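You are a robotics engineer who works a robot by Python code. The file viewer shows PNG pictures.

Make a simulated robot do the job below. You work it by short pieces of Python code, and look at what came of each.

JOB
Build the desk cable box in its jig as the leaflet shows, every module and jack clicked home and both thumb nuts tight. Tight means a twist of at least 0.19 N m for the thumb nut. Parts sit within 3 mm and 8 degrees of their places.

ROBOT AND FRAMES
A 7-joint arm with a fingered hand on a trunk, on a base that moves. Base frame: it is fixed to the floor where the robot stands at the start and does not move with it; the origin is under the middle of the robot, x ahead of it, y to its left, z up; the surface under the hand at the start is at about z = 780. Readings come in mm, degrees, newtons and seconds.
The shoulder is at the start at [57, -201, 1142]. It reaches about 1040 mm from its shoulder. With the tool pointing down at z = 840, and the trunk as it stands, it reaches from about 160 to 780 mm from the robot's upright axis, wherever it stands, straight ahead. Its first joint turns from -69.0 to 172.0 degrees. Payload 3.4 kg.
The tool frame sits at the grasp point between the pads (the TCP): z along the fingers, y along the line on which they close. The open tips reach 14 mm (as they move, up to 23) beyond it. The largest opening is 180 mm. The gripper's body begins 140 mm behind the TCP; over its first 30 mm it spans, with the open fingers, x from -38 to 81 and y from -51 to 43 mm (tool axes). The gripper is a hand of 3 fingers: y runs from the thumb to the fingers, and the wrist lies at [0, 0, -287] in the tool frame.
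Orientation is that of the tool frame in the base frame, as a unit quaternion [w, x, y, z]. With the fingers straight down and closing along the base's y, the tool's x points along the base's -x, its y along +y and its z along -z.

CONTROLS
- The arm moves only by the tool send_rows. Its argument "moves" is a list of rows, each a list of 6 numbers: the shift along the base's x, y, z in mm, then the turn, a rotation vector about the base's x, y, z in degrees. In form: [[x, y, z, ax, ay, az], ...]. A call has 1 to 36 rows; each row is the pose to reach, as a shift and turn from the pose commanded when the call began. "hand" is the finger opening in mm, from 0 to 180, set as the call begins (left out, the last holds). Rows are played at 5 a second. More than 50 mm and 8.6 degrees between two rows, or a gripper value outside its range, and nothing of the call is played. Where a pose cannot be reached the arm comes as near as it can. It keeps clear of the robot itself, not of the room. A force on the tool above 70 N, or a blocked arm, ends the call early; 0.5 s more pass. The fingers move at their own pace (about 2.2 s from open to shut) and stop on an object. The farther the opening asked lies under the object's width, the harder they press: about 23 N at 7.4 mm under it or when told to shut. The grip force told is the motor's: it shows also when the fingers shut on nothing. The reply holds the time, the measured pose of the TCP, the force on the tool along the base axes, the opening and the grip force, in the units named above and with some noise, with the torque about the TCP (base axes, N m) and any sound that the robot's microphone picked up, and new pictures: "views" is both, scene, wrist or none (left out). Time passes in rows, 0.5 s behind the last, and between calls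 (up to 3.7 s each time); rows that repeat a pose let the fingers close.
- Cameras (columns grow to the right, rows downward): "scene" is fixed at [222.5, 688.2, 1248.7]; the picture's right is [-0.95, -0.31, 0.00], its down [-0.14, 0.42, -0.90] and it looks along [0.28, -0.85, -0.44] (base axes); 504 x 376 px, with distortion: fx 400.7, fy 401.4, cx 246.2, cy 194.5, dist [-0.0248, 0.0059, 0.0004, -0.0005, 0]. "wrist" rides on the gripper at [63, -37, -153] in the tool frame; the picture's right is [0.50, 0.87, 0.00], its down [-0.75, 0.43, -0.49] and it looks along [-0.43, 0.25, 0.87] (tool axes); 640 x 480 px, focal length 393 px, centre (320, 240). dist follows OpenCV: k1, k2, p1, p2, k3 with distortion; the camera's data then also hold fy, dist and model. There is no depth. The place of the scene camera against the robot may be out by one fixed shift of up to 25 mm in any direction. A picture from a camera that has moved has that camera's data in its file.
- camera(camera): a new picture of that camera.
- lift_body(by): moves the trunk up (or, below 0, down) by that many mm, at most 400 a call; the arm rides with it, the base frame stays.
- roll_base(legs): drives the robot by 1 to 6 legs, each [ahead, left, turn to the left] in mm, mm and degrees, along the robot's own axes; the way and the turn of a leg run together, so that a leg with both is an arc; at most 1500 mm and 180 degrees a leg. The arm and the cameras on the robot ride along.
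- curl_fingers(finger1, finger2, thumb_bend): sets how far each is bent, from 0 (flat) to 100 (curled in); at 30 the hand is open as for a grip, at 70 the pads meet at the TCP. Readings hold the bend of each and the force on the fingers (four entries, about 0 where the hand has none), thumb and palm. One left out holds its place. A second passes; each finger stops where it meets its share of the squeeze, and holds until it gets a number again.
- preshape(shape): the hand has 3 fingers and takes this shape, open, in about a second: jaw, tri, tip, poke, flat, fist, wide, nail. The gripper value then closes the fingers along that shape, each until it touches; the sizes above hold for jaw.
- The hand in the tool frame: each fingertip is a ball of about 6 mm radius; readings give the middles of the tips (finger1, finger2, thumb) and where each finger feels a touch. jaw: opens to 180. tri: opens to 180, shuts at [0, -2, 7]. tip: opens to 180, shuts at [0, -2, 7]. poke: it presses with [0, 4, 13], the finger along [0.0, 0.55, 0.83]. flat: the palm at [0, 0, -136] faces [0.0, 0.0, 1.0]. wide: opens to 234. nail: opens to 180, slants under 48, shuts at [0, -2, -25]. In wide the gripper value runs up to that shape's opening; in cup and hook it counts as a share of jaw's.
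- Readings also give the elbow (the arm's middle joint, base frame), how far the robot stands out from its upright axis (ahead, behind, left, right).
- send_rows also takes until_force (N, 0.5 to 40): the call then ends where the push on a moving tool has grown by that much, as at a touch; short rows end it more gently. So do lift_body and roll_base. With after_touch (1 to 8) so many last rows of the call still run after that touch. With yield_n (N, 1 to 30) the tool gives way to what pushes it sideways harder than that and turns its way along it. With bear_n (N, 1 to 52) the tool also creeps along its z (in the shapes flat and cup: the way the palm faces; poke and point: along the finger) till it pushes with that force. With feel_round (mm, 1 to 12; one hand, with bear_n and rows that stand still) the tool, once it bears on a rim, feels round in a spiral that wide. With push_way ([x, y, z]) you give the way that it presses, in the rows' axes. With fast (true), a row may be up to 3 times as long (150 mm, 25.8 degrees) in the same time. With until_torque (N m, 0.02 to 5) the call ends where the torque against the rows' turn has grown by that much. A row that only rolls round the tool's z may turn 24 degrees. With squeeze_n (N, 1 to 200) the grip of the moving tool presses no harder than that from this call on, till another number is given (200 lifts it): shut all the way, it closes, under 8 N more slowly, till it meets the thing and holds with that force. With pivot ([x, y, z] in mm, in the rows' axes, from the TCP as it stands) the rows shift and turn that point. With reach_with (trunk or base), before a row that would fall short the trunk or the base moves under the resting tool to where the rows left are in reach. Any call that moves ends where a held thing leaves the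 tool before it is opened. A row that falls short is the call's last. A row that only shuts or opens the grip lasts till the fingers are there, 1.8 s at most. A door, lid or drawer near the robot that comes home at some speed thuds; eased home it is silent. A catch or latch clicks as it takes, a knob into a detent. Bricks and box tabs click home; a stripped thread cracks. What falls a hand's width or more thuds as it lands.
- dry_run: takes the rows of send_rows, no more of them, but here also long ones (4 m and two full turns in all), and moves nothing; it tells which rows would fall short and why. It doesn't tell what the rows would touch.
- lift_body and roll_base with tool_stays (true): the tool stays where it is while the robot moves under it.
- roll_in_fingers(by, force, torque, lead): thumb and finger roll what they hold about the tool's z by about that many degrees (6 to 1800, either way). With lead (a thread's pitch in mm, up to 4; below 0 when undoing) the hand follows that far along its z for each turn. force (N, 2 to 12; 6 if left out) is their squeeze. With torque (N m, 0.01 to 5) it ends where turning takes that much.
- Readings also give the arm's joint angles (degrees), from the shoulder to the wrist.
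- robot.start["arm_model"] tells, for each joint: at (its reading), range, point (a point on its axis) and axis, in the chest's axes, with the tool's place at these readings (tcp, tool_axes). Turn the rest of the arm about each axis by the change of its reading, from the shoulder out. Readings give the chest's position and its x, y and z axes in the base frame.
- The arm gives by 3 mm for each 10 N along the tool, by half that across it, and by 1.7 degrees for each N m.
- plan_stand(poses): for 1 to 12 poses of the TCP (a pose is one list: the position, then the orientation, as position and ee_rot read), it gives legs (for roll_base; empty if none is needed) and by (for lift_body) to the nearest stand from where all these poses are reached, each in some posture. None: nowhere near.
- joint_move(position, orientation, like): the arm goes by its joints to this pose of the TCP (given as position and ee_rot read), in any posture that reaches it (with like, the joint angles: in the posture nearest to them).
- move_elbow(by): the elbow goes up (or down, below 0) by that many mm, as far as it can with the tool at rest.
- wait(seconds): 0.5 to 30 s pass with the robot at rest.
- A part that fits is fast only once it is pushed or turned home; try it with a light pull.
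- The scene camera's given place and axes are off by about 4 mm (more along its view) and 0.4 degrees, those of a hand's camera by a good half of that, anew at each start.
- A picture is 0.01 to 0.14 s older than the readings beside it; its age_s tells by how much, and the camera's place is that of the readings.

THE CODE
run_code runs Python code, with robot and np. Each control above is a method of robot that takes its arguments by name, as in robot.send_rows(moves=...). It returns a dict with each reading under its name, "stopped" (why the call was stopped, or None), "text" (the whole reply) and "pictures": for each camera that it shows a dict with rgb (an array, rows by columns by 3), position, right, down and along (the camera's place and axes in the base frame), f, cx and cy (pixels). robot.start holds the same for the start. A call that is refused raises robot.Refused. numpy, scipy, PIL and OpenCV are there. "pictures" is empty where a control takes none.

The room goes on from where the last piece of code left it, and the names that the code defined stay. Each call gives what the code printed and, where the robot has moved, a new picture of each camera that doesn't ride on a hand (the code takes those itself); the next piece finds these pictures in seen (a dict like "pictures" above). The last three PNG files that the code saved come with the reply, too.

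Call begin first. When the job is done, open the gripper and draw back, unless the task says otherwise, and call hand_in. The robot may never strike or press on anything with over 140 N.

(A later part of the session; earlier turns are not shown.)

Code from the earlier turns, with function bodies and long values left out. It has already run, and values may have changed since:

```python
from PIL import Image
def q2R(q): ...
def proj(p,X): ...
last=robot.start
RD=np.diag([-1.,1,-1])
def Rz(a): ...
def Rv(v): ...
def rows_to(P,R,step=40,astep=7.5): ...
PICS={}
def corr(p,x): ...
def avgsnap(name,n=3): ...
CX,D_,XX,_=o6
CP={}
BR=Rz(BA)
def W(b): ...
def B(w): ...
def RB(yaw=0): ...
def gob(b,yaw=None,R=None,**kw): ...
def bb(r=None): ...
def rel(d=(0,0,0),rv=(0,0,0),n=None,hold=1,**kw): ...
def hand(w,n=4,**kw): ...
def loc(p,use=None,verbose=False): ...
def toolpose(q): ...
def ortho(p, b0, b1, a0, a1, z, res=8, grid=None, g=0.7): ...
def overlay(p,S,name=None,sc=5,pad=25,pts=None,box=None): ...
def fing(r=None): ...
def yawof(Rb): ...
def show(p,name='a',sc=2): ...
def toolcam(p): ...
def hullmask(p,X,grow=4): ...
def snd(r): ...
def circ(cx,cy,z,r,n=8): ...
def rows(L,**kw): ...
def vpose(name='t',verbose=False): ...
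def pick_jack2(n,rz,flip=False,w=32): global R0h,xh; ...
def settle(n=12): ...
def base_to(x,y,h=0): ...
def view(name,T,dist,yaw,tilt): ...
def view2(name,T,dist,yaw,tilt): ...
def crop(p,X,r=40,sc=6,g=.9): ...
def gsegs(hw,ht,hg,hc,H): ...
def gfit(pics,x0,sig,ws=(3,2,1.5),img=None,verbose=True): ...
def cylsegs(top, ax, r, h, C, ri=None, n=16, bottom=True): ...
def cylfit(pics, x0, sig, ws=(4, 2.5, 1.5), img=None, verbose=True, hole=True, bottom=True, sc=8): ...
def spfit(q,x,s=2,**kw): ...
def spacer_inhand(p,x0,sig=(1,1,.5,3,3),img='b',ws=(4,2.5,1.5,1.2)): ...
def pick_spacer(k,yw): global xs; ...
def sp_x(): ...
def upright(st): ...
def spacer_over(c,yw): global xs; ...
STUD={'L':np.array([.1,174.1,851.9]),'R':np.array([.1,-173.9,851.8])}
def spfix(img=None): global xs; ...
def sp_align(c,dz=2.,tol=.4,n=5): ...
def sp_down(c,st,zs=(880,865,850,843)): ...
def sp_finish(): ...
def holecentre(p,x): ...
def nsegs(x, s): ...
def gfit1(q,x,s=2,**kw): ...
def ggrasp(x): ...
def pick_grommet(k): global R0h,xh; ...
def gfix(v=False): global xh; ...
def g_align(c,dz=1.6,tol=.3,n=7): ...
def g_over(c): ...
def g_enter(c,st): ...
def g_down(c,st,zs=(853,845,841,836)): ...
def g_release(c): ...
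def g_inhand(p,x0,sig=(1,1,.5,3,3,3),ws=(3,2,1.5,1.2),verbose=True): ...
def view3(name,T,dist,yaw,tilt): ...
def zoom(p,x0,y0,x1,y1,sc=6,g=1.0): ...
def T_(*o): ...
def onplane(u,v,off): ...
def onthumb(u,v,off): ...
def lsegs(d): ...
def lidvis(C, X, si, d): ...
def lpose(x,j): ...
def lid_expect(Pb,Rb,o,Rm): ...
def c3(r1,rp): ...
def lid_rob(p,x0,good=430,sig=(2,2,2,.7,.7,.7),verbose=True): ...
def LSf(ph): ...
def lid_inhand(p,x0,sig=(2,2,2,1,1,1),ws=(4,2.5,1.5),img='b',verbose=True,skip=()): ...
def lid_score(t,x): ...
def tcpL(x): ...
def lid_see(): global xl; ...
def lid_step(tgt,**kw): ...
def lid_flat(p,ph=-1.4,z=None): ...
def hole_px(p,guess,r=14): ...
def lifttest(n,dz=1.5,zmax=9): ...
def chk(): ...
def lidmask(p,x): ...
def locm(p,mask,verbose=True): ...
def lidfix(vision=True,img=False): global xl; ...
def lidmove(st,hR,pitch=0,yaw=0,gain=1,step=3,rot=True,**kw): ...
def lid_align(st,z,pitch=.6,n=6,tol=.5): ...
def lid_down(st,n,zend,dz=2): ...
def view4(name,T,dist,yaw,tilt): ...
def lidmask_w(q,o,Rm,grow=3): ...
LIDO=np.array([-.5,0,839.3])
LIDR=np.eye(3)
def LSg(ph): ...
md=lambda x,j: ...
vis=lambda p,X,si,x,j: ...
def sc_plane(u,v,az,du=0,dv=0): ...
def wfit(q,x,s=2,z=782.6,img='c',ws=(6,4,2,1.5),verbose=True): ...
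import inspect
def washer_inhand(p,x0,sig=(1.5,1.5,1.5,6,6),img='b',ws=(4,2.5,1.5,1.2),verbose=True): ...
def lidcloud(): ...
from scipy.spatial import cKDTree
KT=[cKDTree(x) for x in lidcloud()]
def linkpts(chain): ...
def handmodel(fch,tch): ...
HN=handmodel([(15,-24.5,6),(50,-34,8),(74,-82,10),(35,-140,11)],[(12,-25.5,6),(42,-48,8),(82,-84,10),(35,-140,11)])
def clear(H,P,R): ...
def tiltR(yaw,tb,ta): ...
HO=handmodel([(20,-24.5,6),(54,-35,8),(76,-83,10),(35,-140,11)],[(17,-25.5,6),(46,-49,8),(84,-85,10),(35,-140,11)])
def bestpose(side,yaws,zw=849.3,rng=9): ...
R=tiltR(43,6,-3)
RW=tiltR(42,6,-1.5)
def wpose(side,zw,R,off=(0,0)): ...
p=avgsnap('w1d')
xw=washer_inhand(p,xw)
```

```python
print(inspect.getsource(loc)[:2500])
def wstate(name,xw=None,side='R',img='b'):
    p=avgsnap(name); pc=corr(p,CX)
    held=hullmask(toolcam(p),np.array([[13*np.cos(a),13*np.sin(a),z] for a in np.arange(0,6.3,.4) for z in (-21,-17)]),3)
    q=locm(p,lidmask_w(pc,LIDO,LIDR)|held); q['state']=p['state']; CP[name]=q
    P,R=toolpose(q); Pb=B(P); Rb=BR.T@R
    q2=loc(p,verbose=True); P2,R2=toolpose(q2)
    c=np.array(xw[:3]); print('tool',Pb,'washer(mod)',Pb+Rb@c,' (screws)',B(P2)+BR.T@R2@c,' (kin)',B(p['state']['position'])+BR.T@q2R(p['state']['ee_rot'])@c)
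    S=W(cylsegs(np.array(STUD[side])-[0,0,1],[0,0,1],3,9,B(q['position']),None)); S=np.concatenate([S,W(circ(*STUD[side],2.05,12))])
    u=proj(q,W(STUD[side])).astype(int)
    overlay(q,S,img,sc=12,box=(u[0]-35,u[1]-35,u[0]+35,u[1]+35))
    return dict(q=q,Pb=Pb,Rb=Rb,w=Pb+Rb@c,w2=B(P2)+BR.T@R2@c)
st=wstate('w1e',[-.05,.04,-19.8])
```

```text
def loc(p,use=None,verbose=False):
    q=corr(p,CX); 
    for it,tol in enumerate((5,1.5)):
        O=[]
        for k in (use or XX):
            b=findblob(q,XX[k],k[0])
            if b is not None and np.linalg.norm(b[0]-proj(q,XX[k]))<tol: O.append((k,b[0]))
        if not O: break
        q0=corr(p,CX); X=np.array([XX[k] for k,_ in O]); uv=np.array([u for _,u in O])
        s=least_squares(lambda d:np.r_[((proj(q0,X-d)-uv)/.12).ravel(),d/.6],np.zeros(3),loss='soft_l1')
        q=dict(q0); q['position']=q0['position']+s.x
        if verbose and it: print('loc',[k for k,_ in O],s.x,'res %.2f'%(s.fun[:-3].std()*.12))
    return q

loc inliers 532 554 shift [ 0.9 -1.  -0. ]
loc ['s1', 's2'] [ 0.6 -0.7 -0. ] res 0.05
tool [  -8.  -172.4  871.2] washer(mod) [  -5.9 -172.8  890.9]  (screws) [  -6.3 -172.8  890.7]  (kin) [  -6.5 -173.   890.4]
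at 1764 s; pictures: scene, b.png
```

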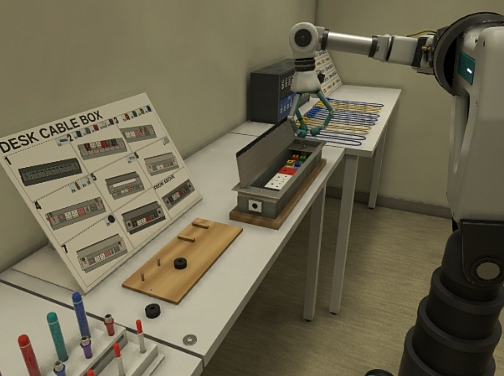

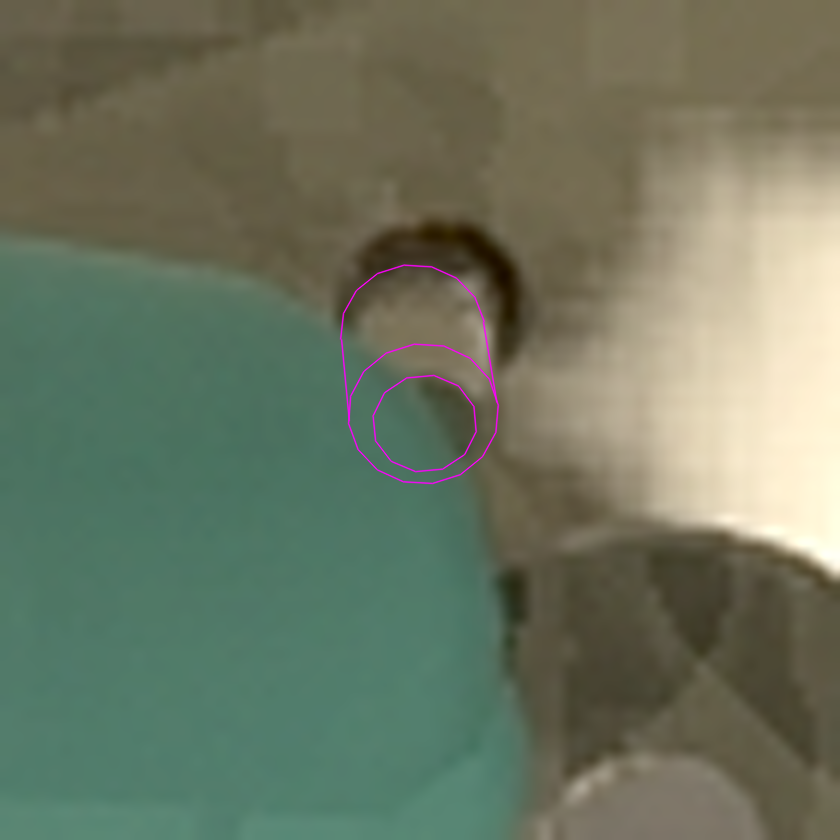

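```python
c0=[-.05,.04,-19.8]
d=np.array([-1.5,-173.9,868])-st['w']; r=rel(d,n=6,hold=2,until_force=2.5); bb()
st=wstate('w1f',c0,img='c')
d=np.array([0.0,-173.9,858.5])-st['w']; r=rel(d,n=4,hold=3,until_force=2.5); bb(); fing()
st=wstate('w1g',c0); show(st['q'],'a')
```

```text
B [  -3.6 -174.7  847.5] yaw 42.1 lean [-6.   1.6] F [ 0.5  0.7 -0.1] T [-0.01, 0.02, -0.01] w 14.0 g 3.0 ff [2.2, 3.6, 0.0, 0.1, 3.3, 0.0] | stop: None []
loc inliers 595 627 shift [ 0.6 -1.2 -0.7]
loc ['s1', 's2'] [-0.1 -1.3 -0.3] res 0.17
tool [  -3.  -173.7  847.1] washer(mod) [  -0.9 -174.2  866.7]  (screws) [  -1.6 -174.5  867.1]  (kin) [  -1.5 -175.1  867.2]
B [  -3.1 -174.   839.2] yaw 42.1 lean [-6.   1.6] F [-0.1  0.1 -0.5] T [0.02, 0.0, -0.01] w 14.0 g 3.7 ff [2.2, 3.4, 0.0, 0.1, 3.4, 0.1] | stop: None []
  tips [[12.1, 6.8, -24.7], [-12.7, 6.4, -24.2], [0.0, -11.6, -24.8]] touch [[11.1, 2.2, -18.5], [-8.6, 6.4, -18.9], [2.7, -10.6, -18.3]] ff [2.2, 3.4, 0.0, 0.1, 3.4, 0.1] g 3.7
loc inliers 598 626 shift [ 0.1 -0.1 -0.4]
loc ['s1', 's2'] [-0.4 -0.  -0.3] res 0.12
tool [  -1.7 -173.7  839.5] washer(mod) [   0.4 -174.1  859.1]  (screws) [  -0.2 -174.3  859.1]  (kin) [  -1.  -174.5  859. ]
at 1768 s; pictures: scene, c.png, b.png, a.png
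```

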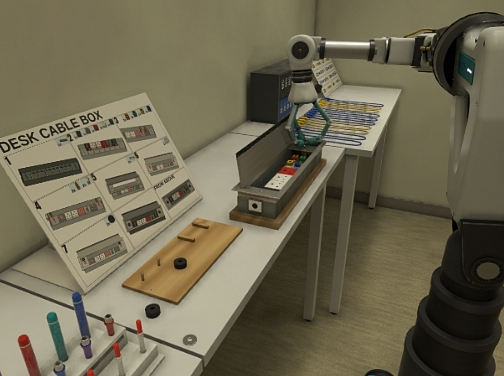

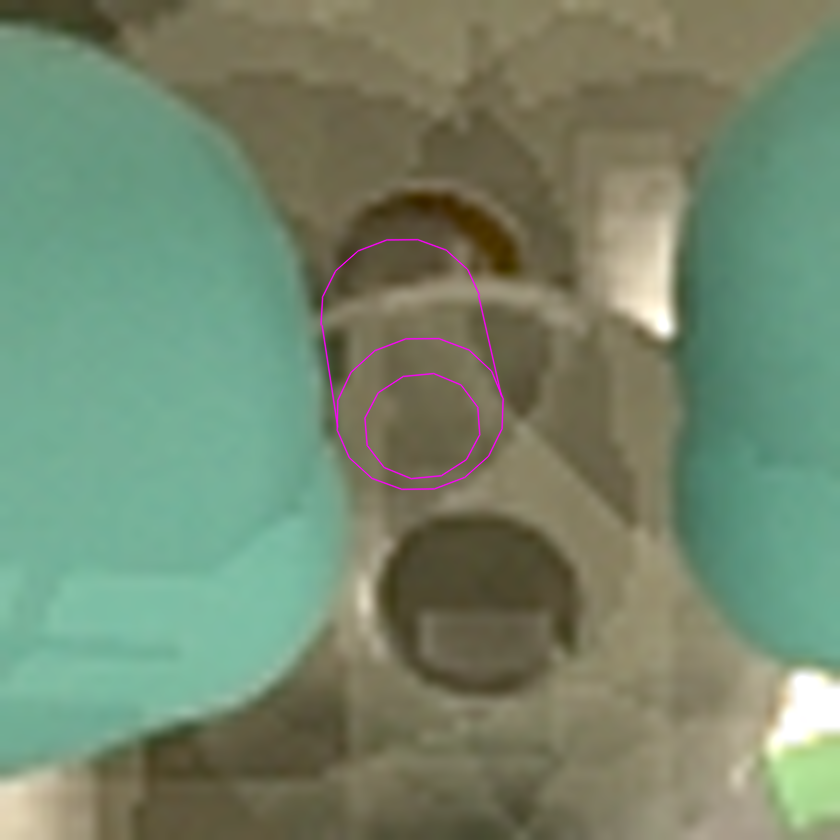

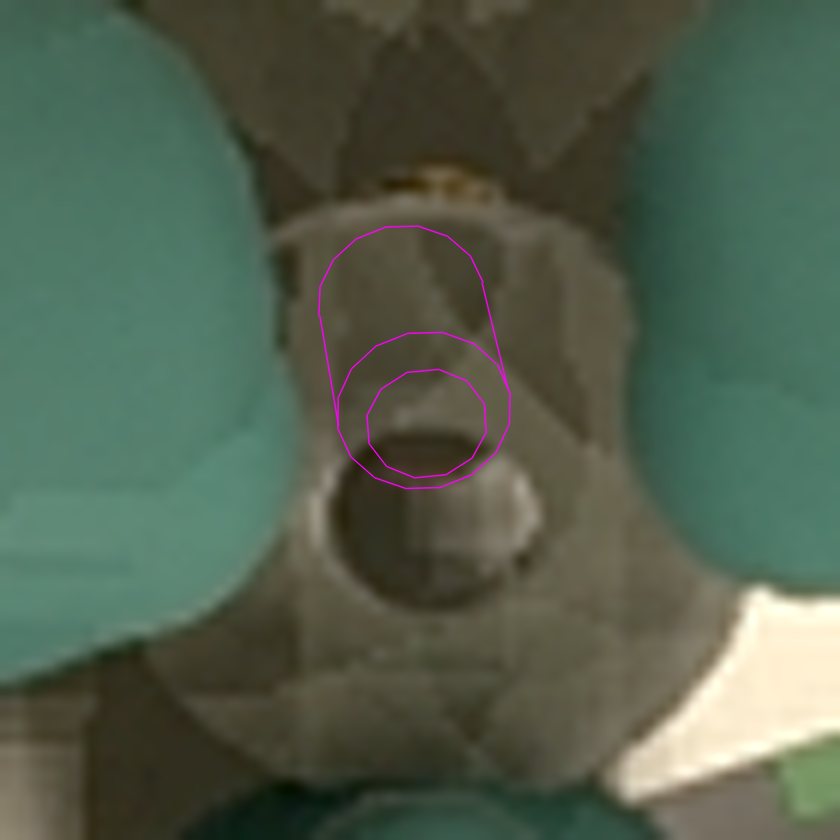

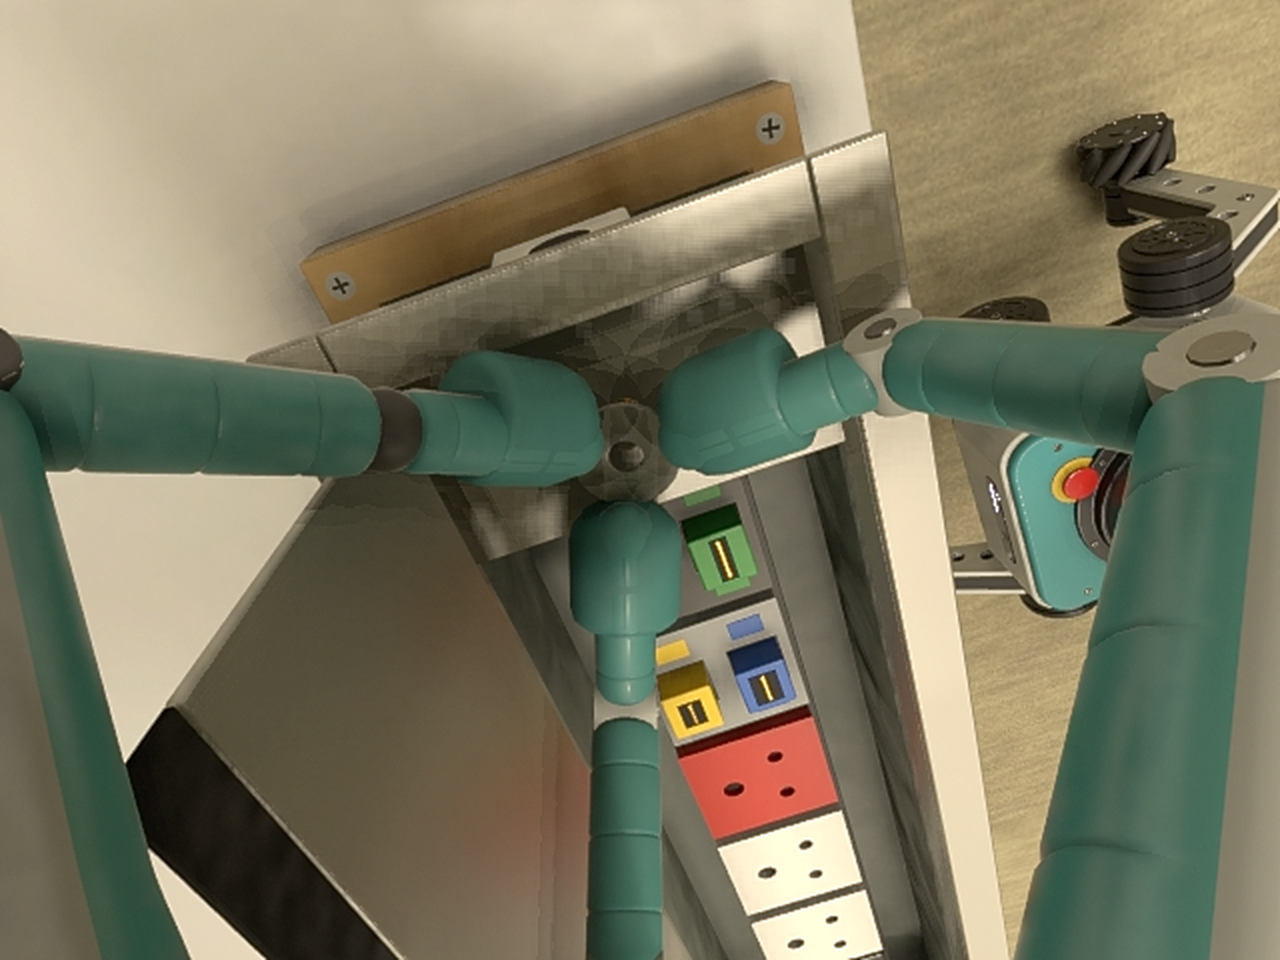

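```python
r=rel([0,0.2,-5],n=4,hold=3,until_force=1.8); bb(); fing()
st=wstate('w1h',c0); xw=washer_inhand(PICS['w1h'],[-.05,.04,-19.8,-1,1],sig=(1,1,.3,3,3),img='c')
```

```text
B [  -3.  -173.5  833.9] yaw 42.1 lean [-6.   1.6] F [ 1.2 -0.8 -0.7] T [-0.01, 0.01, 0.0] w 14.6 g 3.9 ff [2.3, 4.0, 0.0, 0.0, 3.6, 0.0] | stop: None []
  tips [[12.1, 8.3, -24.0], [-13.0, 7.0, -25.3], [0.4, -11.7, -26.0]] touch [[10.0, 3.0, -19.2], [-9.4, 5.6, -19.0], [1.9, -10.5, -18.7]] ff [2.3, 4.0, 0.0, 0.0, 3.6, 0.0] g 3.9
loc inliers 568 604 shift [ 1.9 -0.5  0.3]
loc ['s1', 's2'] [ 1.5 -0.4  0.3] res 0.01
tool [  -1.9 -173.6  833.9] washer(mod) [   0.2 -174.1  853.6]  (screws) [  -0.3 -174.2  853.5]  (kin) [  -1.1 -174.   853.5]
fit [0.22, -0.0, -19.87, -5.66, -3.94] n 42 med 0.41 sd [0.14, 0.1, 0.29, 1.31, 0.93]
at 1771 s; pictures: scene, b.png, c.png
```

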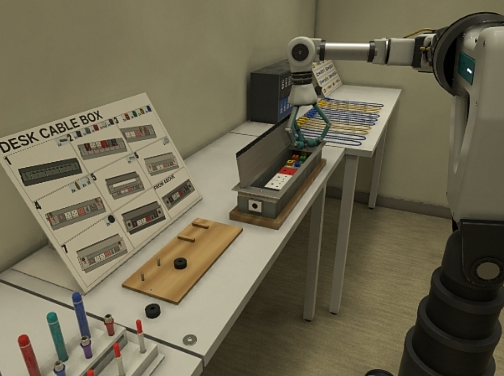

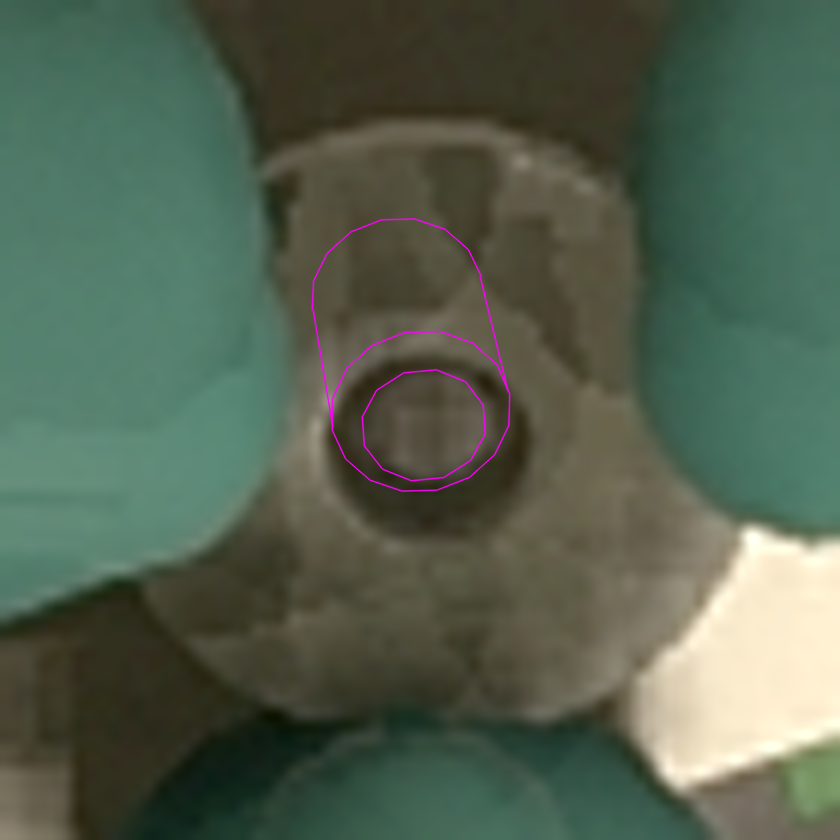

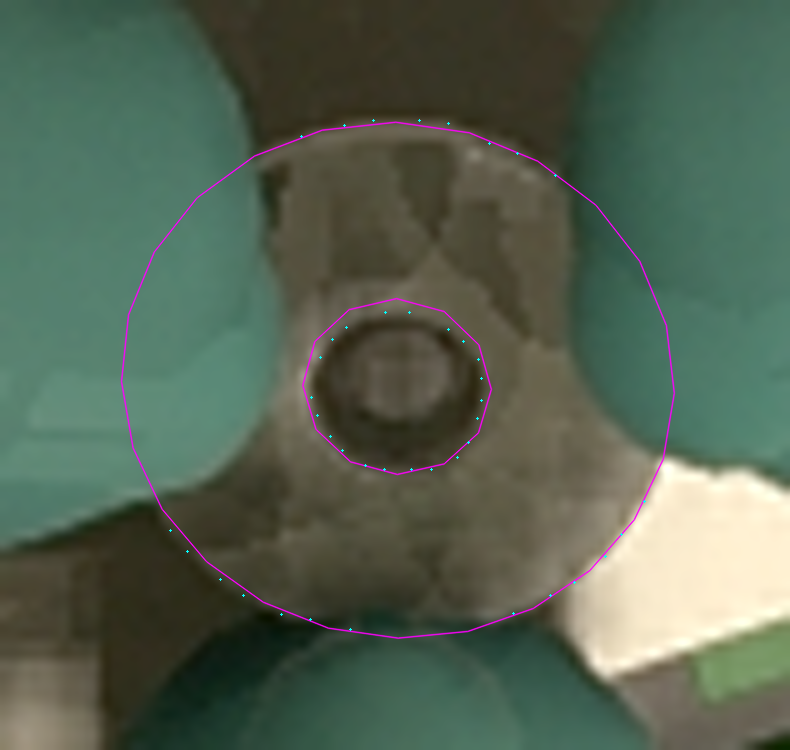

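```python
r=rel([0,0,-5],n=5,hold=3,until_force=1.8); bb(); fing()
st=wstate('w1i',c0)
```

```text
B [  -4.2 -174.1  828.7] yaw 42.1 lean [-5.9  1.5] F [0.6 0.4 0.1] T [-0.03, 0.01, -0.04] w 14.6 g 5.1 ff [4.1, 4.7, 0.0, 0.0, 3.8, 0.0] | stop: None []
  tips [[12.1, 8.3, -24.0], [-13.0, 7.0, -25.3], [0.4, -11.7, -26.0]] touch [[8.8, 4.6, -19.0], [-8.8, 7.1, -19.0], [1.1, -10.6, -18.8]] ff [4.1, 4.7, 0.0, 0.0, 3.8, 0.0] g 5.1
loc inliers 554 592 shift [ 1.1 -0.2 -0.6]
loc ['s1', 's2'] [ 0.5 -0.6 -0.3] res 0.06
tool [  -2.5 -173.4  828.9] washer(mod) [  -0.4 -173.8  848.6]  (screws) [  -1.  -174.2  848.8]  (kin) [  -2.1 -174.5  848.4]
at 1773 s; pictures: scene, b.png
```

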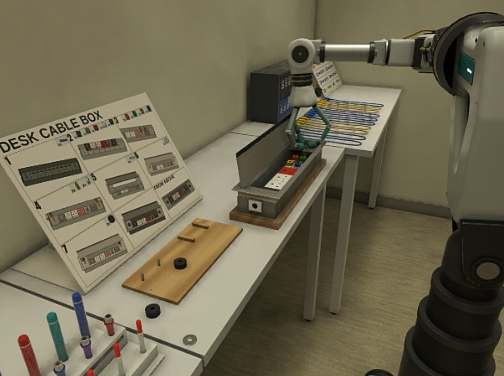

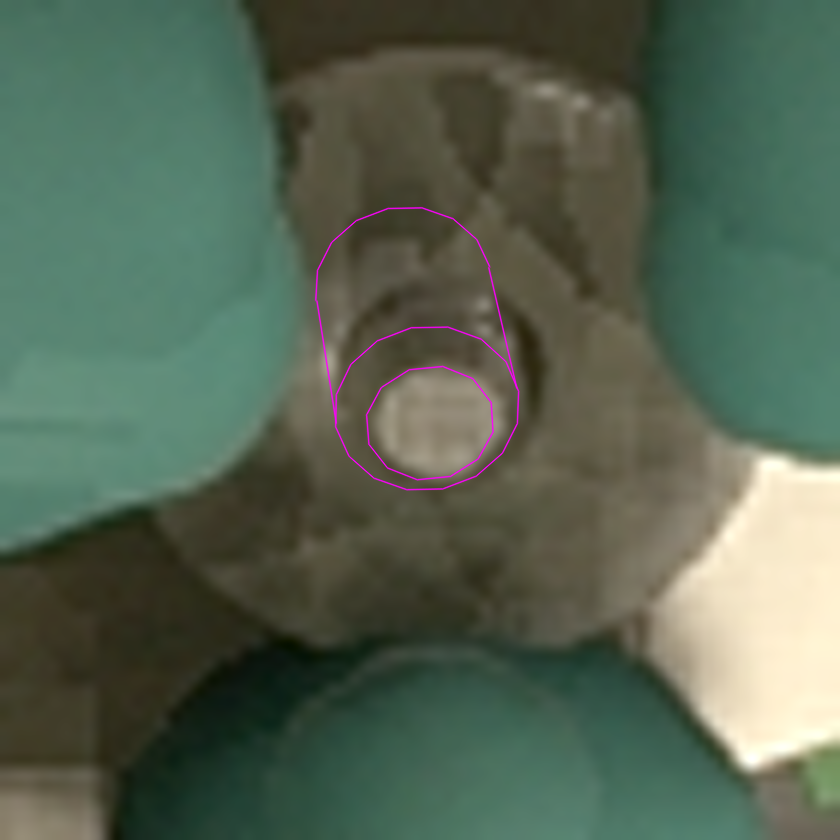

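```python
r=rel([0.3,0,-2],n=3,hold=2,until_force=1.5); bb(); fing()
if r['stopped']: rel([0,0,1],n=1,hold=2); bb()
r=hand(25,5); bb(); fing(); print(snd(r))
st=wstate('w1j',c0)
rel([-3,0,20],n=4,hold=1); rel([-5,0,30],n=3,hold=2); bb()
st=wstate('w1k',c0,img='c'); show(st['q'],'a')
```

```text
B [  -3.6 -173.8  826.6] yaw 42.1 lean [-6.2  1.5] F [ 0.  -0.2  0.6] T [-0.02, -0.0, 0.01] w 14.6 g 4.9 ff [4.5, 4.6, 0.0, 0.0, 3.9, 0.1] | stop: None []
  tips [[11.6, 7.9, -24.5], [-13.0, 7.0, -25.3], [0.4, -11.7, -26.0]] touch [[8.7, 4.8, -19.6], [-8.7, 7.4, -19.1], [1.7, -11.3, -18.1]] ff [4.5, 4.6, 0.0, 0.0, 3.9, 0.1] g 4.9
B [  -3.5 -173.5  826.8] yaw 42.2 lean [-6.   1.6] F [-0.9  0.4  1.5] T [-0.08, -0.02, -0.01] w 25.0 g 0.0 ff [0.1, 0.0, 0.1, 0.0, 1.2, 0.0] | stop: None []
  tips [[17.2, 9.4, -24.6], [-16.2, 9.1, -24.4], [0.0, -18.3, -25.4]] touch [None, None, [2.5, -35.8, -34.3]] ff [0.1, 0.0, 0.1, 0.0, 1.2, 0.0] g 0.0
[]
loc inliers 554 581 shift [ 0.8 -0.6 -0.9]
loc ['s1', 's2'] [ 0.3 -0.4 -1. ] res 0.02
tool [  -1.6 -173.3  827.9] washer(mod) [   0.4 -173.8  847.5]  (screws) [  -0.1 -173.9  847.4]  (kin) [  -1.4 -174.   846.7]
B [ -11.1 -173.8  876.8] yaw 42.1 lean [-5.9  1.5] F [ 0.6 -0.4 -0.3] T [-0.02, 0.03, 0.0] w 24.4 g 0.0 ff [0.0, 0.1, 0.0, 0.0, 0.0, 0.0] | stop: None []
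loc inliers 521 540 shift [ 0.5 -0.5 -0.7]
loc ['s1', 's2'] [ 0.1 -0.6 -0.6] res 0.02
tool [  -9.9 -173.2  876.7] washer(mod) [  -7.8 -173.7  896.4]  (screws) [  -8.2 -173.9  896.4]  (kin) [  -9.1 -174.4  896.4]
at 1780 s; pictures: scene, b.png, c.png, a.png
```

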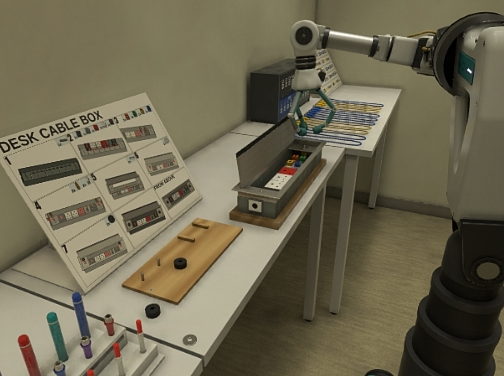

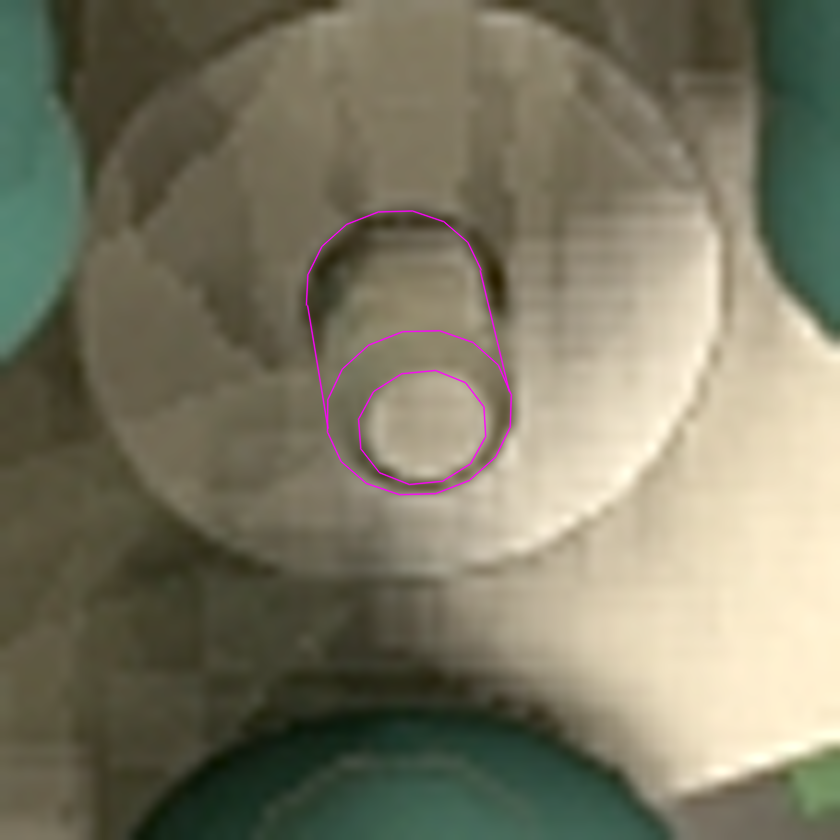

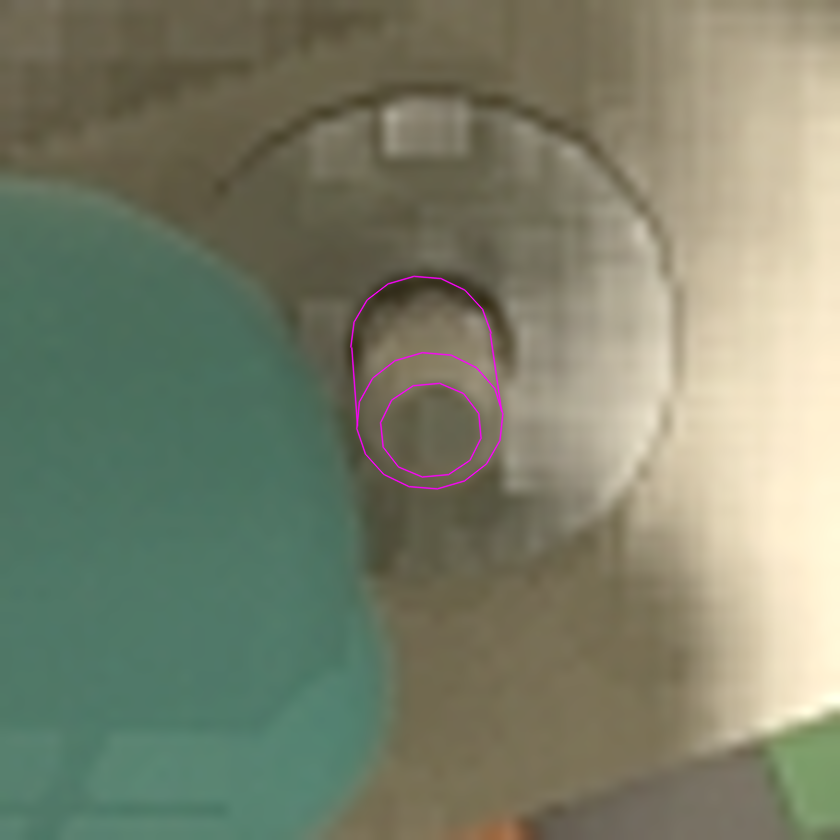

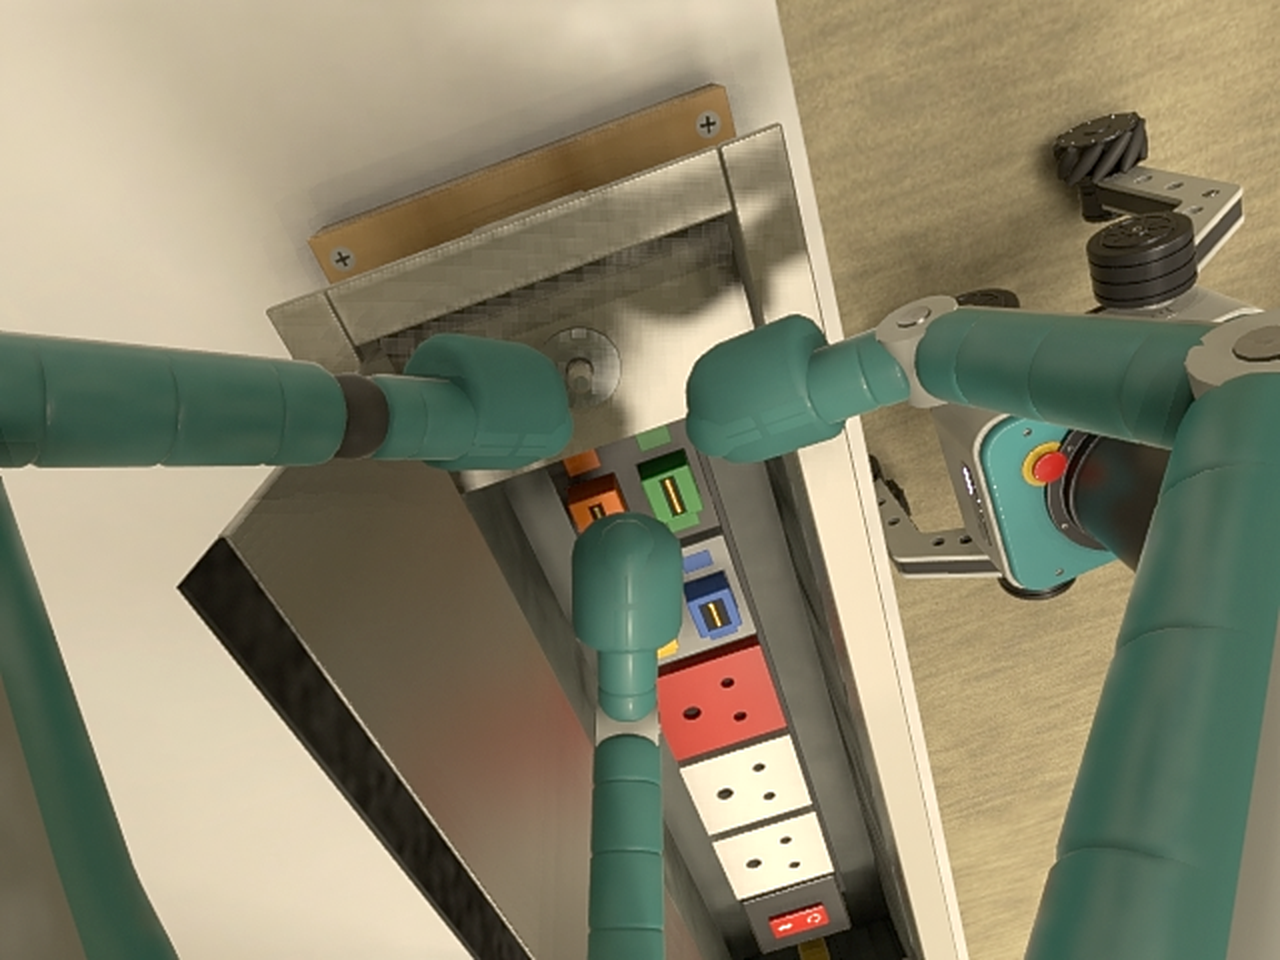

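```python
gob([-20,-174,940],R=BR@RW,step=20); gob([-20,-174,1000],42); bb()
base_to(20,450,0); print(last['joint angles'])
for yaw in (0,30,60,90,120,150):
    d=robot.dry_run(moves=rows_to(W([-51,586,760]),RB(yaw))); print(yaw,d['text'][:200])
```

```text
B [ -20.  -173.8  999.5] yaw 41.9 lean [ 0.1 -0.2] F [-0.1 -0.3  0.2] T [-0.01, -0.04, -0.02] w 24.4 g 0.1 ff [0.0, 0.1, 0.0, 0.1, 0.0, 0.1] | stop: None []
base [13.2, 451.0, 0.2] None [ -65.7  228.4 1000.6] 2
[-16.3, 82.9, 47.4, 104.1, -91.0, 116.3, 64.6]
0 every row is in reach
fingertips at the last pose, as now bent (base frame): [[428.0, 311.0, 785.0], [460.0, 306.0, 786.0], [441.0, 280.0, 785.0]]
30 every row is in reach
fingertips at the last pose, as now bent (base frame): [[424.0, 301.0, 785.0], [455.0, 313.0, 786.0], [451.0, 281.0, 785.0]]
60 every row is in reach
fingertips at the last pose, as now bent (base frame): [[425.0, 291.0, 785.0], [446.0, 317.0, 786.0], [459.0, 287.0, 785.0]]
90 every row is in reach
fingertips at the last pose, as now bent (base frame): [[431.0, 283.0, 785.0], [436.0, 316.0, 786.0], [462.0, 296.0, 785.0]]
120 every row is in reach
fingertips at the last pose, as now bent (base frame): [[441.0, 279.0, 785.0], [429.0, 310.0, 786.0], [461.0, 306.0, 785.0]]
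150 every row is in reach
fingertips at the last pose, as now bent (base frame): [[451.0, 280.0, 785.0], [425.0, 301.0, 786.0], [455.0, 314.0, 785.0]]
at 1790 s; pictures: scene
```

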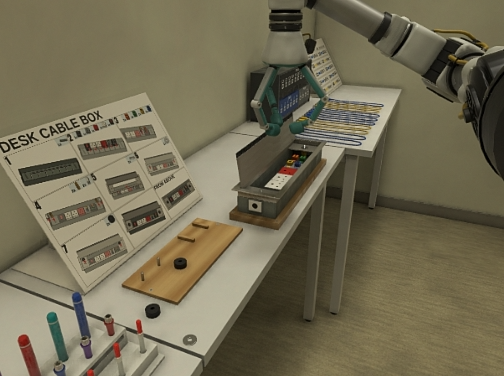

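```python
gob([-60,400,1000],60); hand(32,2)
gob([-51,560,960],60); bb()
q,Pb,Rb=vpose('w2a'); show(q,'a')
gob([-51,586,900],60); q2,Pb,Rb=vpose('w2b'); 
Image.fromarray(ortho(q2,-120,120,500,740,781,res=4,grid=20)).save('b.png')
x2=wfit(q2,[-51,586],s=5,ws=(10,6,3,1.5))
```

```text
B [-50.  560.3 959. ] yaw 59.7 lean [ 0.1 -0.4] F [ 0.2  0.4 -0.5] T [-0.0, 0.02, -0.01] w 31.4 g 0.0 ff [0.0, 0.0, 0.0, 0.0, 0.1, 0.0] | stop: None []
fit [-50.6, 582.92, 782.6, -0.0, 0.0, -0.0] n 72 med 0.25 sd [0.05, 0.05, 0.02, 0.01, 0.01, 0.01]
at 1797 s; pictures: scene, a.png, b.png, c.png
```

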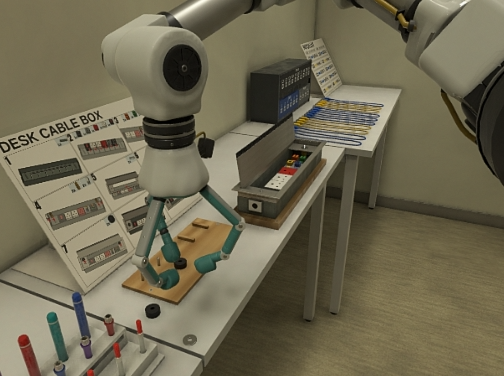

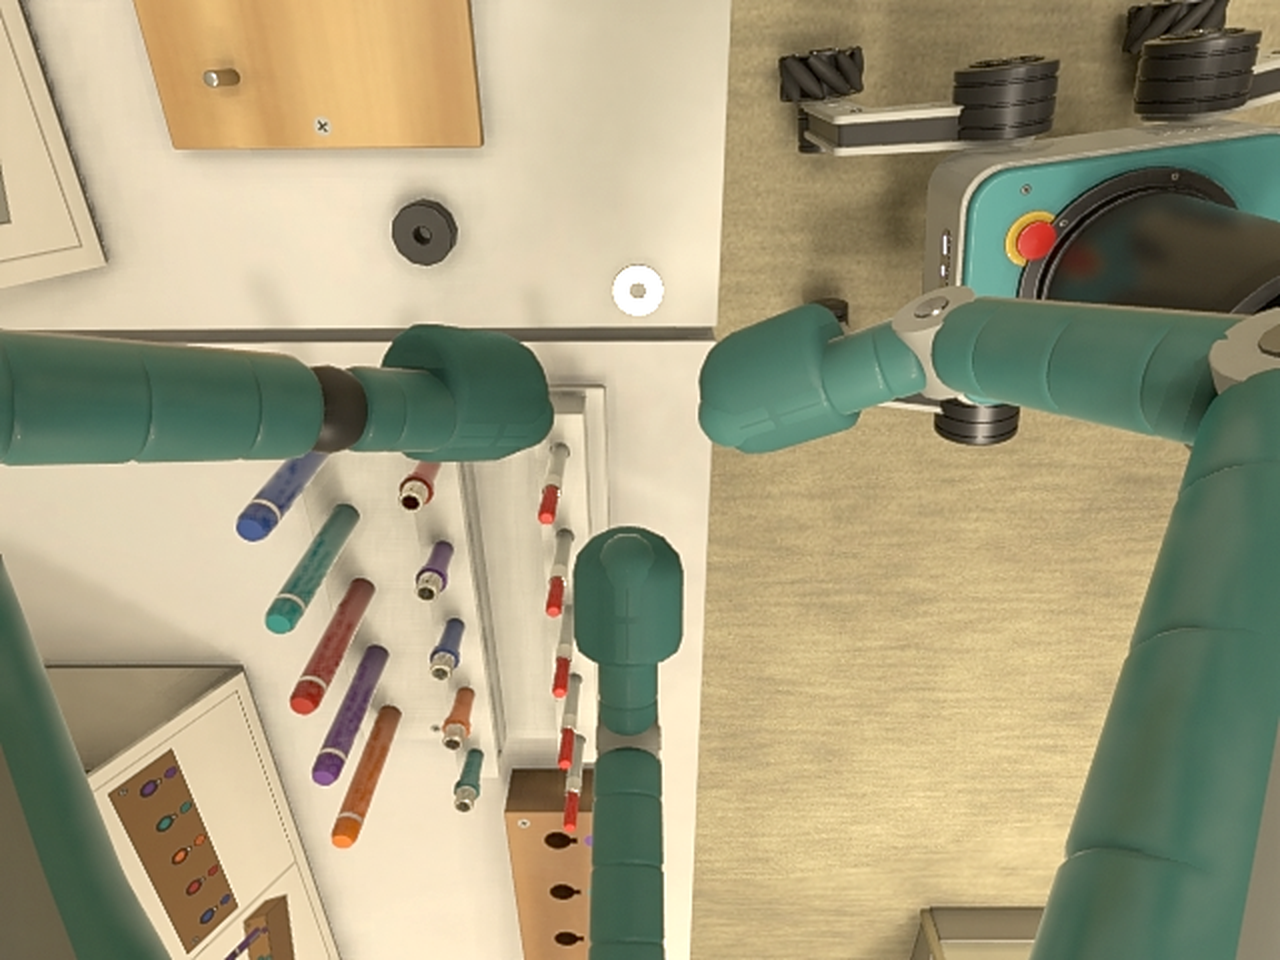

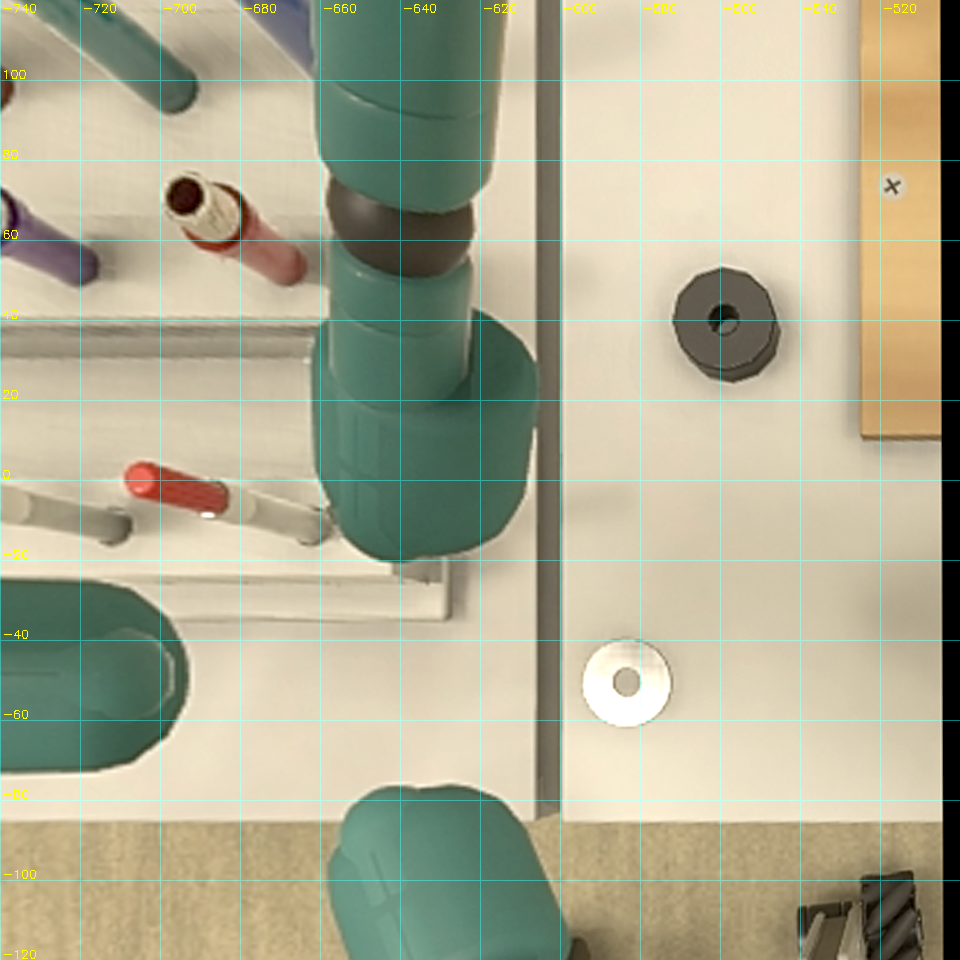

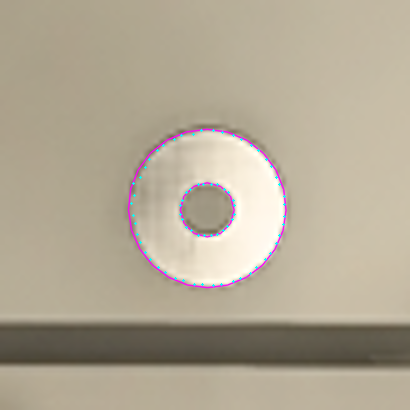

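```python
gob([-50.6,582.9,900],113); print(last['joint angles'])
gob([-50.6,582.9,830],113,step=20); q,Pb,Rb=vpose('w2c'); show(q,'b')
x2=wfit(q,x2,s=3,img=None)
gob([x2[0],x2[1],790],113,step=15,until_force=4); bb()
gob([x2[0],x2[1],770],113,step=10,until_force=4); bb()
q,Pb,Rb=vpose('w2d'); print(Pb,yawof(Rb),np.degrees(Rb[:2,2]))
x2=wfit(q,x2,s=3); show(q,'a')
```

```text
[-53.1, 132.9, 54.1, 117.8, -76.2, 70.6, 45.7]
fit [-51.19, 582.81, 782.6, -0.0, -0.0, 0.0] n 72 med 0.27 sd [0.04, 0.04, 0.02, 0.01, 0.01, 0.01]
B [-49.4 582.1 791.7] yaw 112.9 lean [0.1 0.1] F [-0.7  0.  -0.6] T [0.01, 0.02, 0.01] w 31.4 g 0.0 ff [0.0, 0.1, 0.1, 0.0, 0.1, 0.0] | stop: None []
B [-50.5 583.4 768.4] yaw 113.3 lean [-0.  -0.3] F [ 0.2 -0.6  0.2] T [0.02, 0.04, 0.01] w 31.4 g 0.0 ff [0.1, 0.0, 0.0, 0.0, 0.0, 0.0] | stop: None []
[-52.  583.4 768.4] 113.35167321392606 [ 0.  -0.2]
fit [-51.15, 581.74, 782.6, -0.0, -0.0, -0.0] n 71 med 0.26 sd [0.03, 0.03, 0.02, 0.01, 0.01, 0.01]
at 1806 s; pictures: scene, b.png, c.png, a.png
```

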